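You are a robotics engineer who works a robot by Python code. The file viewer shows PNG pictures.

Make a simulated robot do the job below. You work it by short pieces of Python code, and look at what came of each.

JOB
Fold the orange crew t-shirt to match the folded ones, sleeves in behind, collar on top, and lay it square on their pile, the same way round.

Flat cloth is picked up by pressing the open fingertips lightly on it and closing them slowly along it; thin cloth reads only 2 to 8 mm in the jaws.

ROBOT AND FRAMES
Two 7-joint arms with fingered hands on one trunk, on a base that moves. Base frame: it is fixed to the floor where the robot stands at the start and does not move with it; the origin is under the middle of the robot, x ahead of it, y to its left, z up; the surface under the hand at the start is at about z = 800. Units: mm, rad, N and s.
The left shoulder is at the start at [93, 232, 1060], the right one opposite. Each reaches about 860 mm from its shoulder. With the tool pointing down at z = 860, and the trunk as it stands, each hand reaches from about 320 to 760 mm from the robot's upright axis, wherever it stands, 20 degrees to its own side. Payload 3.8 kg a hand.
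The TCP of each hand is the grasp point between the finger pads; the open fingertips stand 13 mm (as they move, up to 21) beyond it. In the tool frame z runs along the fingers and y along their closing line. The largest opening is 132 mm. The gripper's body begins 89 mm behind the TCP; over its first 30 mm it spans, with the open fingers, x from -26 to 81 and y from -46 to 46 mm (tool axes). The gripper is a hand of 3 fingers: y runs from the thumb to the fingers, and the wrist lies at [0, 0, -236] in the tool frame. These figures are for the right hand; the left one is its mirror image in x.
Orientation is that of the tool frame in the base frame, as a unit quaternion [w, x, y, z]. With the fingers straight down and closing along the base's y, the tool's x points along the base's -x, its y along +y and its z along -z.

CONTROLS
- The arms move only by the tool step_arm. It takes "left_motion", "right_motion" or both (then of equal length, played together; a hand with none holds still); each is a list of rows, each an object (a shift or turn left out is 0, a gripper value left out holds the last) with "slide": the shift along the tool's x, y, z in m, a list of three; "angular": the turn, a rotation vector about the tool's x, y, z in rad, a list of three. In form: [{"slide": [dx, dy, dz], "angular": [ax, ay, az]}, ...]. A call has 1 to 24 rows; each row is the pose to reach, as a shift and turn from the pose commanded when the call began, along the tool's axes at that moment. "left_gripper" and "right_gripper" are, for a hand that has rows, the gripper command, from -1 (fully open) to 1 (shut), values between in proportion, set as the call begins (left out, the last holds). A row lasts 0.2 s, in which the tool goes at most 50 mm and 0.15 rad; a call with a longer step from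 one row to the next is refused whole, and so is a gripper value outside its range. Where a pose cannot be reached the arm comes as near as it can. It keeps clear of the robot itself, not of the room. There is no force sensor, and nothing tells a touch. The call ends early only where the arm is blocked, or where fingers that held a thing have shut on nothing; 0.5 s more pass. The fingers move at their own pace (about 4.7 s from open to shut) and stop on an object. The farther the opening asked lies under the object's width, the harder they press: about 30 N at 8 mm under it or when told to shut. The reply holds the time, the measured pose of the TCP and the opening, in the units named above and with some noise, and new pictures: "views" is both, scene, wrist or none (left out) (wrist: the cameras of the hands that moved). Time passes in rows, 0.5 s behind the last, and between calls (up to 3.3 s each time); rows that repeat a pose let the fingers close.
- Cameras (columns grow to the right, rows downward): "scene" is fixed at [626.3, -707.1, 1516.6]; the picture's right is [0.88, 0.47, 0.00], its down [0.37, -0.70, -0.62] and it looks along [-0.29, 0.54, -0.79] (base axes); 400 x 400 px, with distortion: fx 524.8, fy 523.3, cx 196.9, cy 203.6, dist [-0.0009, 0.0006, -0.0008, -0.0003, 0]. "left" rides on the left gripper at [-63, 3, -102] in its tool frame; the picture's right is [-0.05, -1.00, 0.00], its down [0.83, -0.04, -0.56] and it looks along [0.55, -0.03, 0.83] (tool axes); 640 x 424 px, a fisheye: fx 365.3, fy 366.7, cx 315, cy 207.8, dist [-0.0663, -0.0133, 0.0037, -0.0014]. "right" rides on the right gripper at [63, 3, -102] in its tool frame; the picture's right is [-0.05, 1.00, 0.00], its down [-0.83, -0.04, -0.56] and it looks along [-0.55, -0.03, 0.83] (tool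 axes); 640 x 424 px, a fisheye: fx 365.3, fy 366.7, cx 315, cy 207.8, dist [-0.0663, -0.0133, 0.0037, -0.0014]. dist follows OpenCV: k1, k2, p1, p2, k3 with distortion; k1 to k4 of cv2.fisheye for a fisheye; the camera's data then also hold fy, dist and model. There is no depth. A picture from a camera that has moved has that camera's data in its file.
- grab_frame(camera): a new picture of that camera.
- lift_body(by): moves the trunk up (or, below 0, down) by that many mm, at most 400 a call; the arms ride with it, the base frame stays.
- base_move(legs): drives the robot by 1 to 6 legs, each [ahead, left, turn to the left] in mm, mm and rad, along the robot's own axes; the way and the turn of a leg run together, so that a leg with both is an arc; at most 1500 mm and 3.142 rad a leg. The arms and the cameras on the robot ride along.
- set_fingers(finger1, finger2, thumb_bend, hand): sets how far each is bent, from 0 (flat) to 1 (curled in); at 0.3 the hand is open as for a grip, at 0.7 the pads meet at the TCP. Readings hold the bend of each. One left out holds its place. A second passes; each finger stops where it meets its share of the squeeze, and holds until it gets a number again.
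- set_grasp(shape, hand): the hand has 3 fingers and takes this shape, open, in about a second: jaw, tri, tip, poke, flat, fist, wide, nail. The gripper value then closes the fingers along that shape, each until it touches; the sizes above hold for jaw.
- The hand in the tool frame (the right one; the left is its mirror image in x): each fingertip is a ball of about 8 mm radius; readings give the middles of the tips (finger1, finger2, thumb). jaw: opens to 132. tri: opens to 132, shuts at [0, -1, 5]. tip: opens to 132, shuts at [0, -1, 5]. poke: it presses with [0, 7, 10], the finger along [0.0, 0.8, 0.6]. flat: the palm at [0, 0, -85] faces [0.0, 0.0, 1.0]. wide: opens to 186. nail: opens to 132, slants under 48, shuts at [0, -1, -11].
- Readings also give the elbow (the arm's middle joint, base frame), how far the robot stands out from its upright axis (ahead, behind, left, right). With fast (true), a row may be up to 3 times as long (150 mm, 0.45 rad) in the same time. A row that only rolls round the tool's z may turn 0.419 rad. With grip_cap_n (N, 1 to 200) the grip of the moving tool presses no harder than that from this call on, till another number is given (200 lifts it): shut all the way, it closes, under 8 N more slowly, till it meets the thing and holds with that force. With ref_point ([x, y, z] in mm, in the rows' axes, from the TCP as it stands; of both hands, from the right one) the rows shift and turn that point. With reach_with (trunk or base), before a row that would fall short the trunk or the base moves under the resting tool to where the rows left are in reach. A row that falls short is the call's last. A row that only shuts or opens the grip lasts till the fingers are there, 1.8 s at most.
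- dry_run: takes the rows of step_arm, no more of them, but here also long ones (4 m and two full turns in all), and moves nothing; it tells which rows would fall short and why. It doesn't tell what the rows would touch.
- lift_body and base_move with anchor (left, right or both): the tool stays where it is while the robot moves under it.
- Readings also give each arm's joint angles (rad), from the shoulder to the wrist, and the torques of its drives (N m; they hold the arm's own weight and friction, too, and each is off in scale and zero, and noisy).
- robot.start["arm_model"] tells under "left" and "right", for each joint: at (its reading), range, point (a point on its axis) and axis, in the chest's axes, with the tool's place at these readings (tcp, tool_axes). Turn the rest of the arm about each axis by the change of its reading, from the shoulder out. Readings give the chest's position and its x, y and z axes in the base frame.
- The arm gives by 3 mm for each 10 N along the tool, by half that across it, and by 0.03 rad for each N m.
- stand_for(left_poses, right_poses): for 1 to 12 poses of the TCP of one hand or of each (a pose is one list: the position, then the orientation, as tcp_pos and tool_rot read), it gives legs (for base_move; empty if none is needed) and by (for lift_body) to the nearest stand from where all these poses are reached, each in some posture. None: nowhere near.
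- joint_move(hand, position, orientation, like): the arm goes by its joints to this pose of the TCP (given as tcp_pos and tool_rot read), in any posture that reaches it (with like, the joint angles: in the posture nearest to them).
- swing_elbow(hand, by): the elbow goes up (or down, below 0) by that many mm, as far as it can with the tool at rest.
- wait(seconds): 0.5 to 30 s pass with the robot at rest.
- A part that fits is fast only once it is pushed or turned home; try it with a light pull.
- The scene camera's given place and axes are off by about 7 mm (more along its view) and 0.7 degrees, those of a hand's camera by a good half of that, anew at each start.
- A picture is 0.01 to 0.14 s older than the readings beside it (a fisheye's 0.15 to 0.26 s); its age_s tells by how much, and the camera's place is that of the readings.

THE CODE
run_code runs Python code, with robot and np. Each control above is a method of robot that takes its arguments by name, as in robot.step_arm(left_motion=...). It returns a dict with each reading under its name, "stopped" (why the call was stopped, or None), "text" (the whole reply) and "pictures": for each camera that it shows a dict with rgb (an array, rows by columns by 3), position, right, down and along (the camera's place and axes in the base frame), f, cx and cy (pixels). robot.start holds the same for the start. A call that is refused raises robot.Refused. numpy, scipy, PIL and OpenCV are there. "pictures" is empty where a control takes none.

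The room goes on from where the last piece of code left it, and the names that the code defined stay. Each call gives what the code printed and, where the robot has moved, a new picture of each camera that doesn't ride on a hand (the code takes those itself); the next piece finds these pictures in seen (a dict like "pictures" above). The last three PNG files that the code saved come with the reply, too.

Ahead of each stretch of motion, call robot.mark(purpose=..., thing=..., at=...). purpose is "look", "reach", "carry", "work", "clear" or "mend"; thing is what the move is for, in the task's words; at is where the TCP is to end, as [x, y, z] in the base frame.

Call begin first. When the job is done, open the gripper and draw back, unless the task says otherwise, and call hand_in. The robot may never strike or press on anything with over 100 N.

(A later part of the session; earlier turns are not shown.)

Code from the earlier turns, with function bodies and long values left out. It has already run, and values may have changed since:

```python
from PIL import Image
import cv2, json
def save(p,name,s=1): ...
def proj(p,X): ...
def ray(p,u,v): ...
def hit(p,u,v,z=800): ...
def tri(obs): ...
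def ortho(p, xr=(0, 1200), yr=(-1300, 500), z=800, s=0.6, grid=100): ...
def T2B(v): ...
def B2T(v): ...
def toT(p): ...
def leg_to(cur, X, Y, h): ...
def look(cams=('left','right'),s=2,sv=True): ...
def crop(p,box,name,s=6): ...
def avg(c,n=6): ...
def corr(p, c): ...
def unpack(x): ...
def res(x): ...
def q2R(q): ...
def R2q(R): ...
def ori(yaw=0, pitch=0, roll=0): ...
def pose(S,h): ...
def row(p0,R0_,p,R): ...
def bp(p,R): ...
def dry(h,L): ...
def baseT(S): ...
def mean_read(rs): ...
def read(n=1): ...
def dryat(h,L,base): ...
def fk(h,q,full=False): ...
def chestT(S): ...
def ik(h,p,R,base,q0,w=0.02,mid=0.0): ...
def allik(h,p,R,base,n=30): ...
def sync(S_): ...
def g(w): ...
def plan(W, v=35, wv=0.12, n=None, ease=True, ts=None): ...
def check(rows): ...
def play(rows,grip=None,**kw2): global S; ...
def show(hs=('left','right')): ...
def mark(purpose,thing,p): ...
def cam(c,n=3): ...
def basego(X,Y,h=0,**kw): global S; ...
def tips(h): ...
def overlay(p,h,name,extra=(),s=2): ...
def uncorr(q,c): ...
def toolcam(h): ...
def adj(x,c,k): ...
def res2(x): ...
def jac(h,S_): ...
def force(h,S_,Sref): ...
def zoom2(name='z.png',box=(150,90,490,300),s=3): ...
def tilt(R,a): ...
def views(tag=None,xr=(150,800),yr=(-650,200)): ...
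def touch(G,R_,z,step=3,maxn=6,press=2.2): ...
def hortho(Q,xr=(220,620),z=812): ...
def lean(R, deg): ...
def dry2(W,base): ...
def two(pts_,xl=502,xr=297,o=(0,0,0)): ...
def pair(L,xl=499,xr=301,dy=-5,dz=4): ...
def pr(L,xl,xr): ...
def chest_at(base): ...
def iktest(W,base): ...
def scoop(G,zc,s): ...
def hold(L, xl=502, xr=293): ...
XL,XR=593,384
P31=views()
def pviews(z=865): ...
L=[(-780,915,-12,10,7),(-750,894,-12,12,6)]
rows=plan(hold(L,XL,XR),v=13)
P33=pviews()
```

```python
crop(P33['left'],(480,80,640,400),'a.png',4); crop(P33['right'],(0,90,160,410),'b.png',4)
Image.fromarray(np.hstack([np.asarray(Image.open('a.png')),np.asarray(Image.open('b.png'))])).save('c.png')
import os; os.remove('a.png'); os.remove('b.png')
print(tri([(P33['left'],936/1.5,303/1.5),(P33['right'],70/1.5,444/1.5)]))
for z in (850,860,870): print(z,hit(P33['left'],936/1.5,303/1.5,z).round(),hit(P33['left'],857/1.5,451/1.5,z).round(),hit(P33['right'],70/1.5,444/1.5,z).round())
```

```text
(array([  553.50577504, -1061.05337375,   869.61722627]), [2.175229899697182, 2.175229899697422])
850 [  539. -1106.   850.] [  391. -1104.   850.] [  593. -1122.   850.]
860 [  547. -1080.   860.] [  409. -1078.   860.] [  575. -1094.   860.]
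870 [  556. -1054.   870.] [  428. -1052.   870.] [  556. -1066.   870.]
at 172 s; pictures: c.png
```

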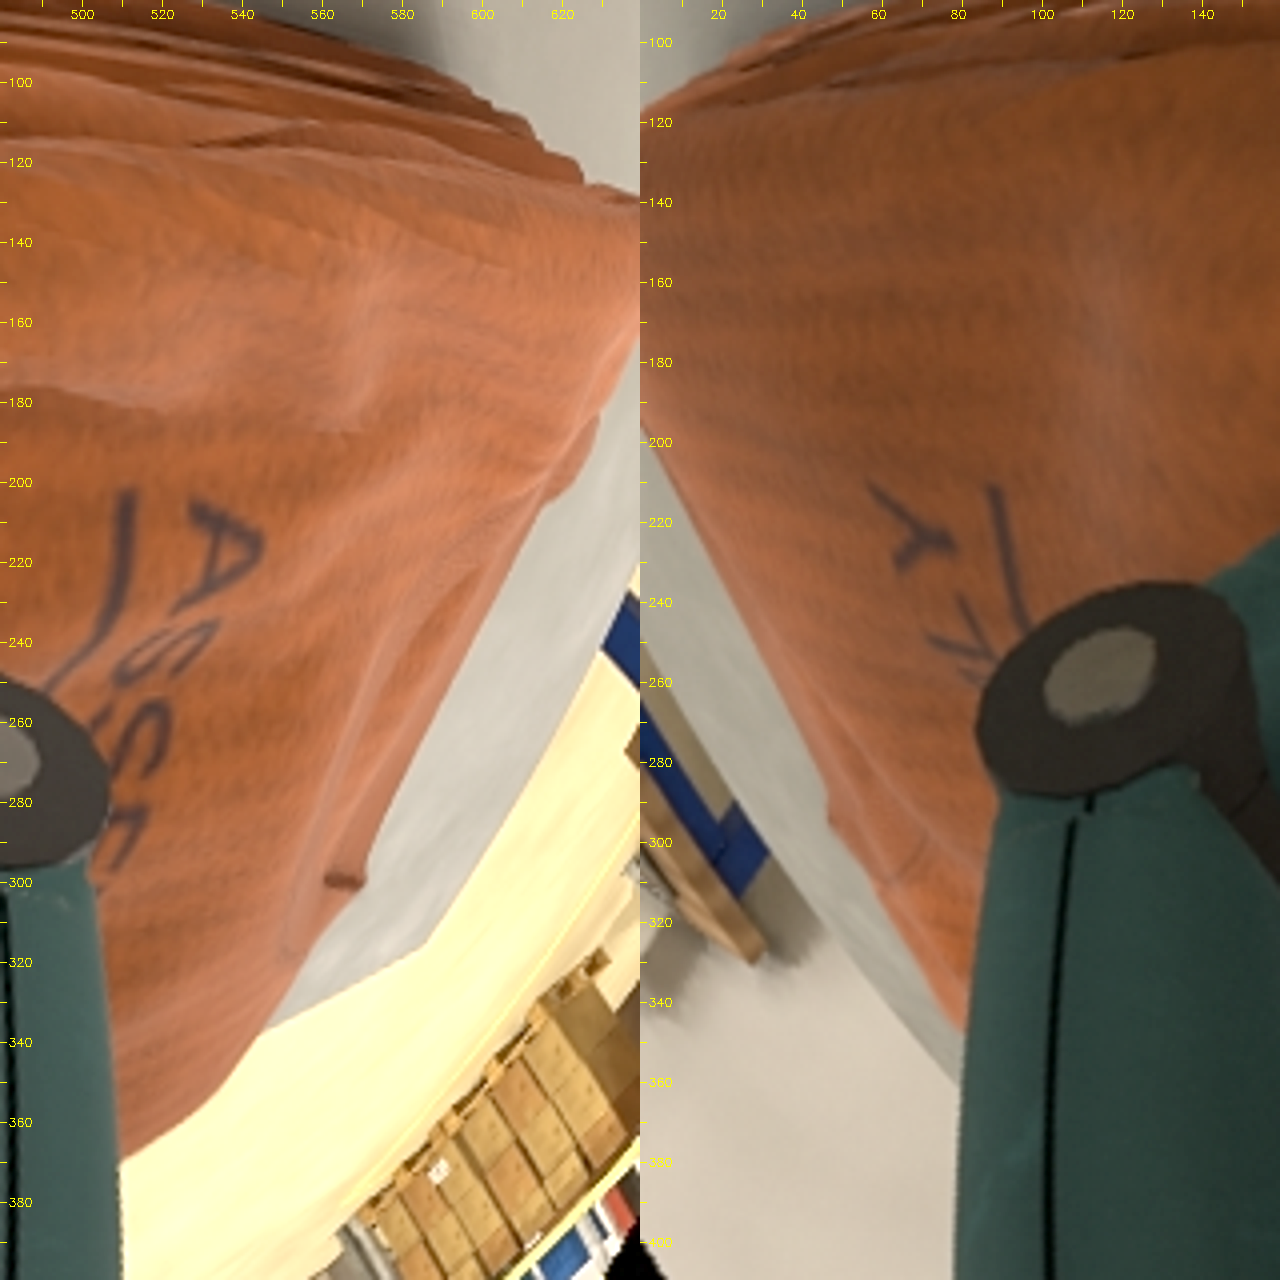

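```python
mark('carry','folded orange t-shirt onto the pile',(XL,-750,880))
play(plan(hold([(-750,880,-12,10,6)],XL,XR),v=8)); show()
rows=plan(hold([(-729,881,-4,10,6)],XL,XR),n=9,ease=False); print(check(rows))
mark('clear','let go of the folded orange t-shirt',(XL,-729,881))
play(rows,{'left':g(46),'right':g(46)}); show(); P34=pviews()
```

```text
left p [ 593.1 -749.9  880.5] err [0.1 0.1 0.5] [-0.     0.001 -0.002] w 4.7 q [1.5, 1.38, -1.52, 1.91, -1.44, 1.04, -0.51] 
    tau [10.73, 8.88, 4.04, 0.49, -0.19, -0.46, -0.27] tips [[-12.1, 8.0, 4.6], [12.5, 7.6, 5.5], [-0.1, -12.5, 2.5]] bend [0.7, 0.7, 0.67]
right p [ 383.  -739.5  886.8] err [-1.   0.5  0.8] [-0.002  0.002  0.002] w 7.8 q [2.13, -0.23, -1.6, 1.25, 1.87, -1.39, 0.01] 
    tau [11.0, 8.2, 5.47, -2.22, 0.13, -0.14, 0.09] tips [[11.9, 5.3, 4.4], [-11.9, 7.3, 4.1], [1.2, -15.0, 3.4]] bend [0.71, 0.71, 0.66]
t 172.9 base [  94.2   -892.77    -0.253] chest [  93.6 -889.2 1170.1]
['every row is in reach']
left p [ 593.1 -728.9  881.5] err [0.1 0.1 0.5] [-0.001  0.     0.001] w 47.1 q [1.55, 1.36, -1.54, 1.92, -1.51, 1.16, -0.45] 
    tau [11.54, 8.13, 4.26, -0.52, -0.09, 0.1, -0.26] tips [[-11.9, 31.1, 4.5], [11.8, 31.4, 5.2], [-0.2, -33.2, 4.2]] bend [0.56, 0.56, 0.55]
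right p [ 383.6 -718.8  887.4] err [-0.4  0.2  0.4] [-0.002  0.003 -0.001] w 46.8 q [2.1, -0.19, -1.57, 1.31, 1.82, -1.28, 0.04] 
    tau [11.47, 7.98, 6.44, -2.54, -0.1, 0.14, 0.11] tips [[12.2, 30.6, 4.9], [-12.5, 30.9, 5.1], [0.5, -31.9, 4.3]] bend [0.56, 0.56, 0.56]
t 175.1 base [  94.2   -892.77    -0.253] chest [  93.7 -889.2 1170. ]
at 175 s; pictures: scene, hands.png, o2.png
```

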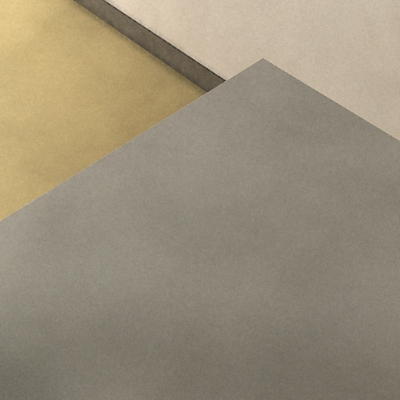

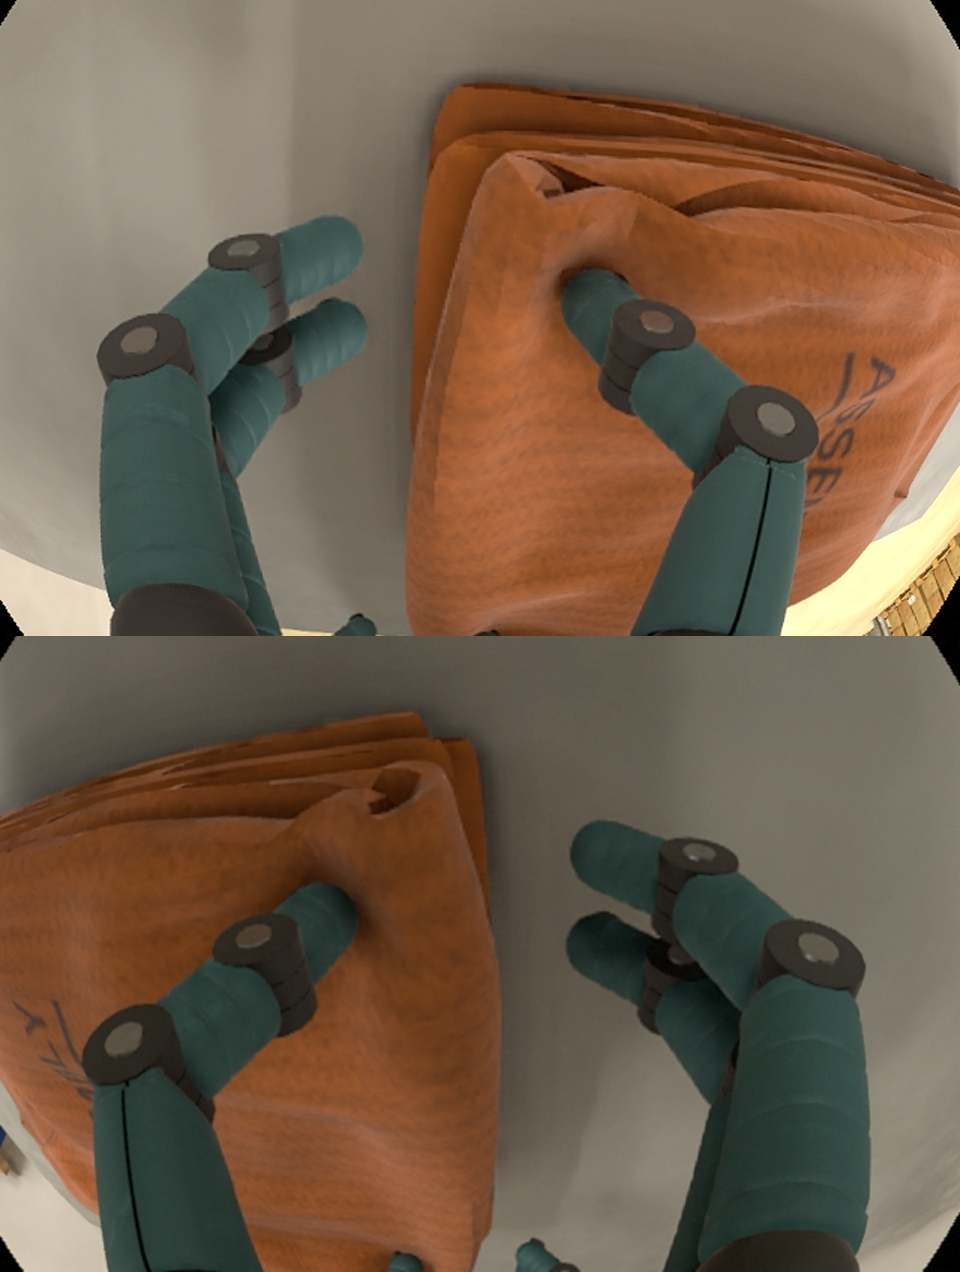

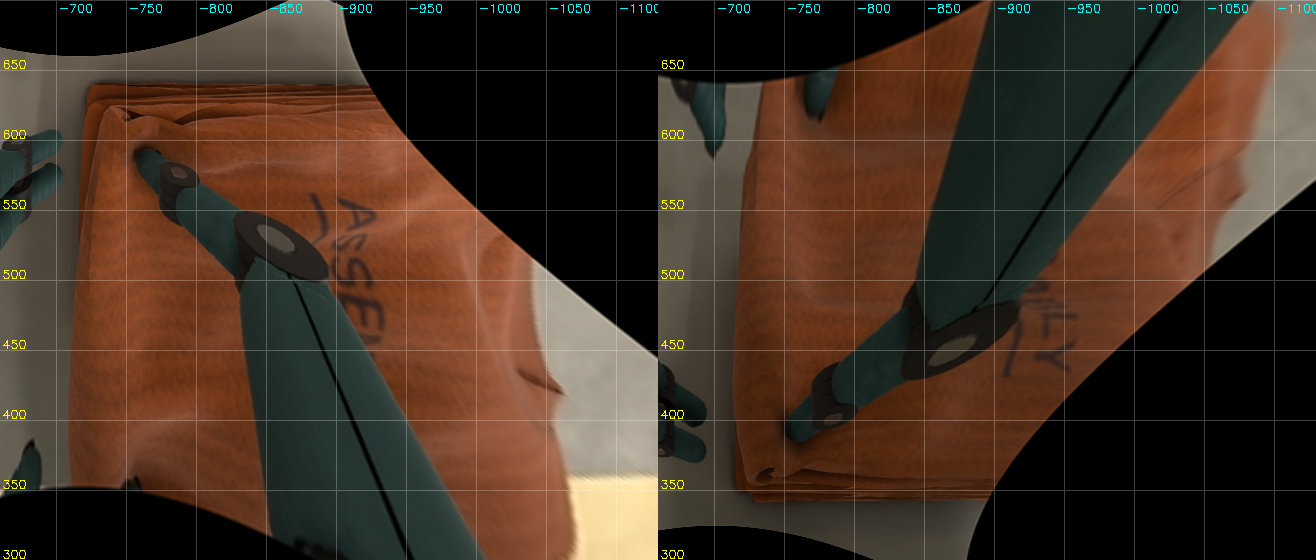

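```python
W={'left':[((XL,-728,925),ori(0,0,-4)),((590,-770,1040),ori(0,0,-6)),((585,-800,1130),ori(0,0,-8))],
   'right':[((XR,-718,930),ori(0,0,-4)),((350,-800,1050),ori(0,0,-5)),((320,-870,1140),ori(0,0,-3))]}
rows=plan(W,v=28); print(len(rows['left']),check(rows))
mark('clear','folded orange t-shirt on the pile',(585,-800,1130))
play(rows,{'left':-1,'right':-1}); show()
S=robot.wait(seconds=1.0)
P35={c:cam(c,5) for c in('left','right')}
for h in P35: Image.fromarray(np.clip((cv2.resize(P35[h]['rgb'],None,fx=2,fy=2,interpolation=cv2.INTER_CUBIC)/255.)**0.85*280,0,255).astype('u1')).save(h+'.png')
Image.fromarray(np.hstack([ortho(P35[h],xr=(290,700),yr=(-1130,-660),z=868,s=1.5,grid=50) for h in P35])).save('o2.png')
```

```text
13 ['every row is in reach']
left p [ 585.1 -800.1 1129.8] err [ 0.1 -0.1 -0.2] [-0.002 -0.003 -0.003] w 131.4 q [1.96, 1.31, -1.32, 1.77, -1.13, 1.6, -0.39] 
    tau [13.25, 5.27, 4.4, -0.14, -0.08, -0.09, -0.21] tips [[-12.3, 74.3, 5.5], [11.9, 74.1, 4.8], [0.2, -74.8, 3.1]] bend [0.3, 0.3, 0.3]
right p [ 319.7 -869.8 1140. ] err [-0.3  0.2  0. ] [-0.005  0.002 -0.001] w 131.4 q [2.32, 0.49, -1.17, 1.92, 2.17, -1.57, 0.16] 
    tau [12.19, 5.92, 5.88, -5.11, -0.01, -0.06, 0.13] tips [[11.5, 74.2, 5.1], [-12.1, 73.2, 5.2], [0.1, -75.0, 5.0]] bend [0.3, 0.3, 0.29]
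t 178.3 base [  94.105 -892.803   -0.253] chest [  93.6 -889.3 1170.3]
at 179 s; pictures: scene, left.png, right.png, o2.png
```

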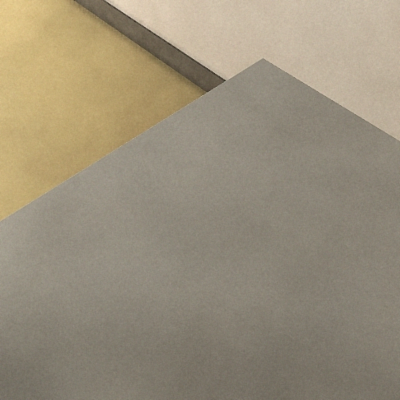

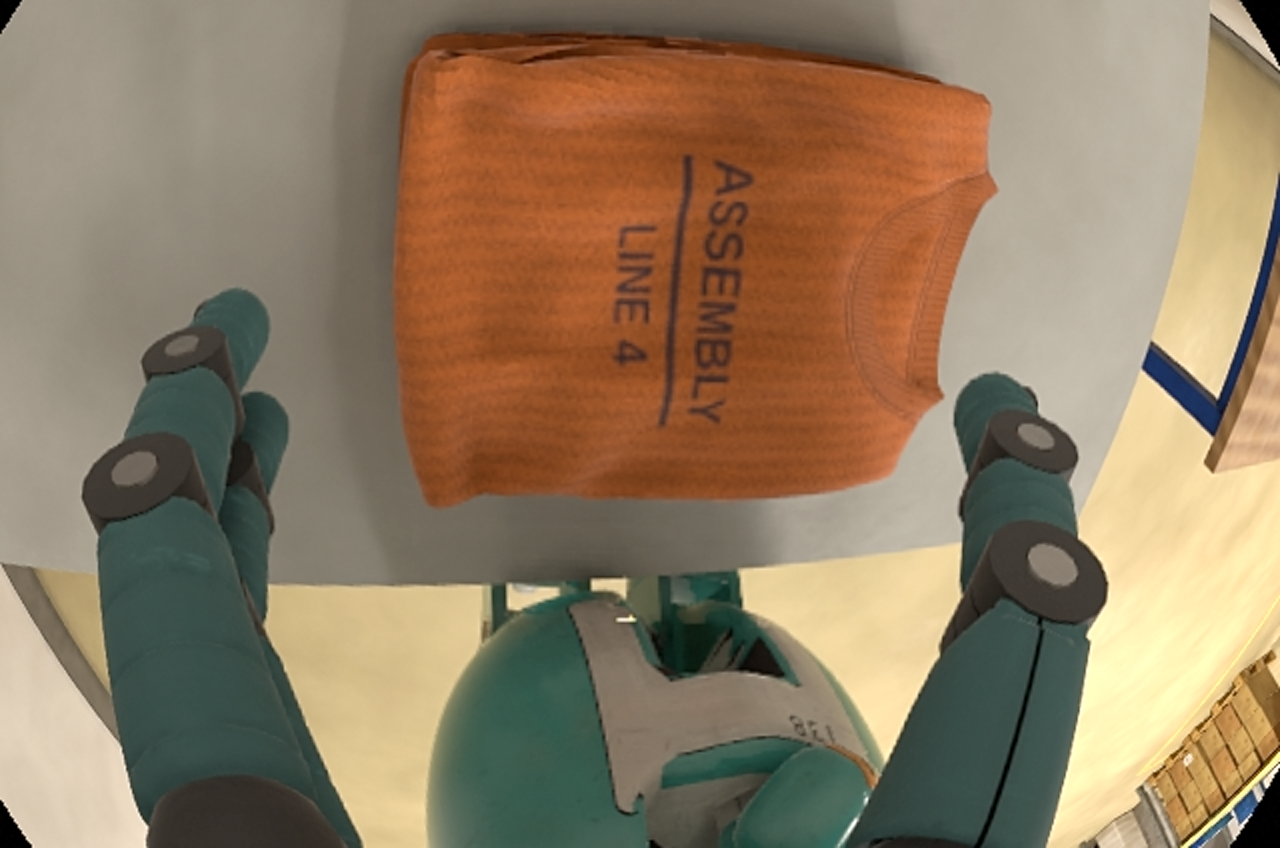

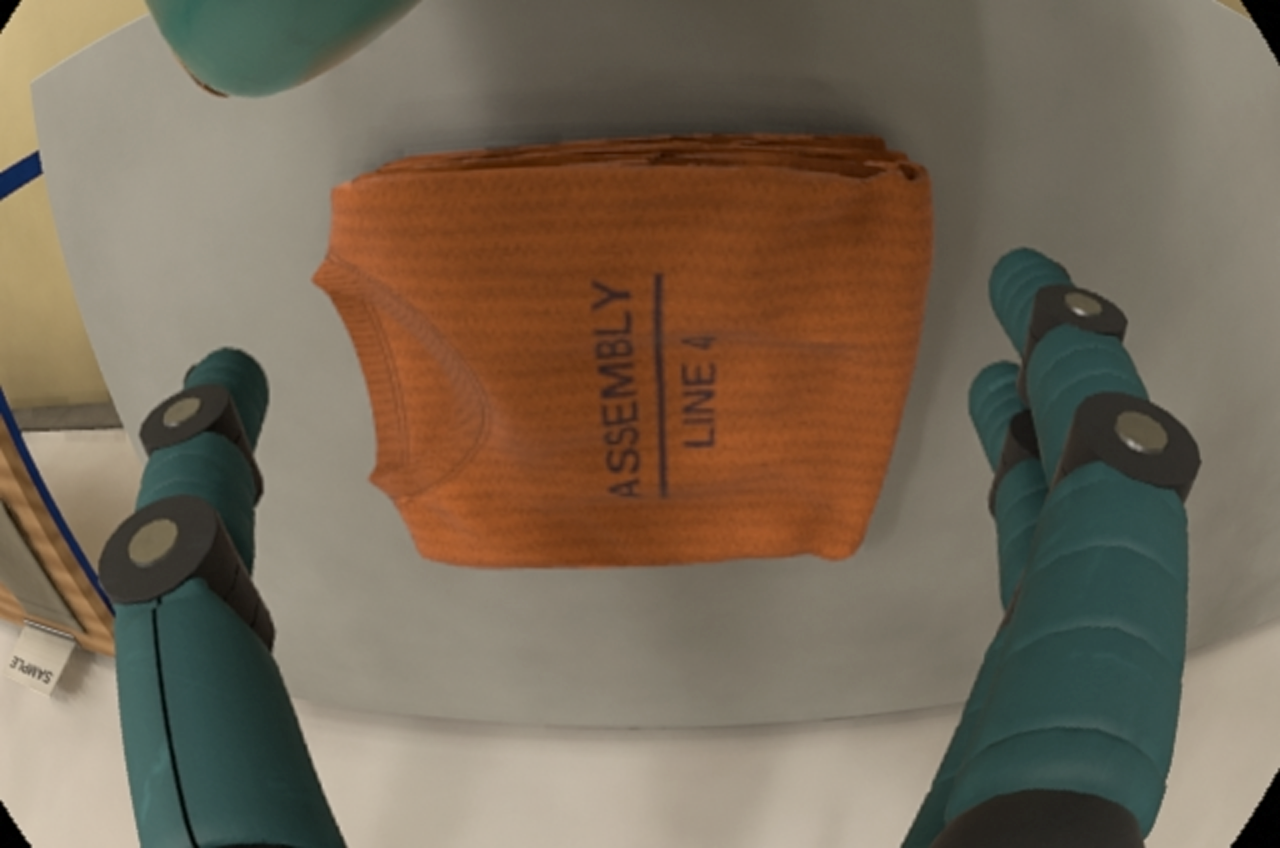

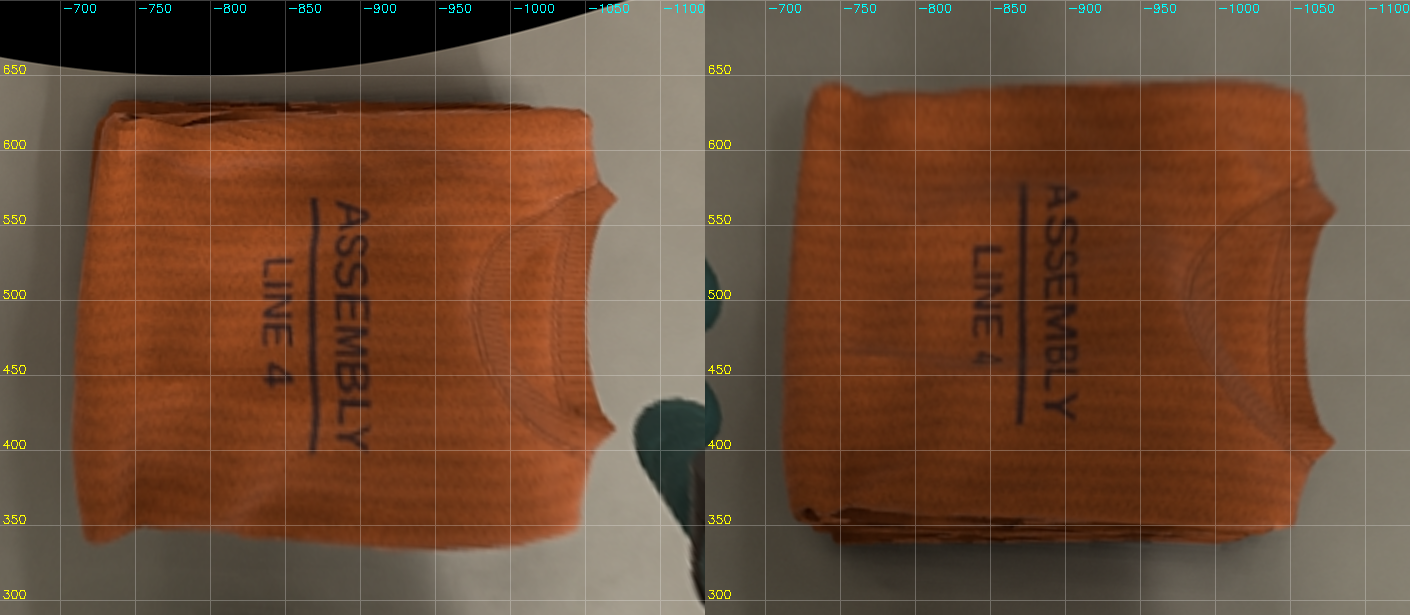

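```python
for n,a,b in [('far collar tip',(998,191),(369,480)),('near collar tip',(944,397),(311,279)),('print line far',(688,156),(664,497)),('print line near',(664,425),(659,274)),('far shoulder',(988,99),(422,556)),('near shoulder',(893,474),(333,188))]:
    X,e=tri([(P35['left'],a[0]/2-.25,a[1]/2-.25),(P35['right'],b[0]/2-.25,b[1]/2-.25)]); print(n,X.round(),round(e[0],1))
print('fold corners',hit(P35['left'],213,28,872).round(),hit(P35['right'],464,87,872).round())
```

```text
far collar tip [  565. -1081.   860.] 2.9
near collar tip [  408. -1082.   859.] 3.1
print line far [ 570. -869.  876.] 2.1
print line near [ 410. -867.  885.] 1.4
far shoulder [  626. -1050.   875.] 3.5
near shoulder [  349. -1048.   870.] 2.0
fold corners [ 622. -735.  872.] [ 357. -719.  872.]
at 179 s; pictures: none, as the robot has not moved
```

Request:
hand_in()

```text
Handed in.
```

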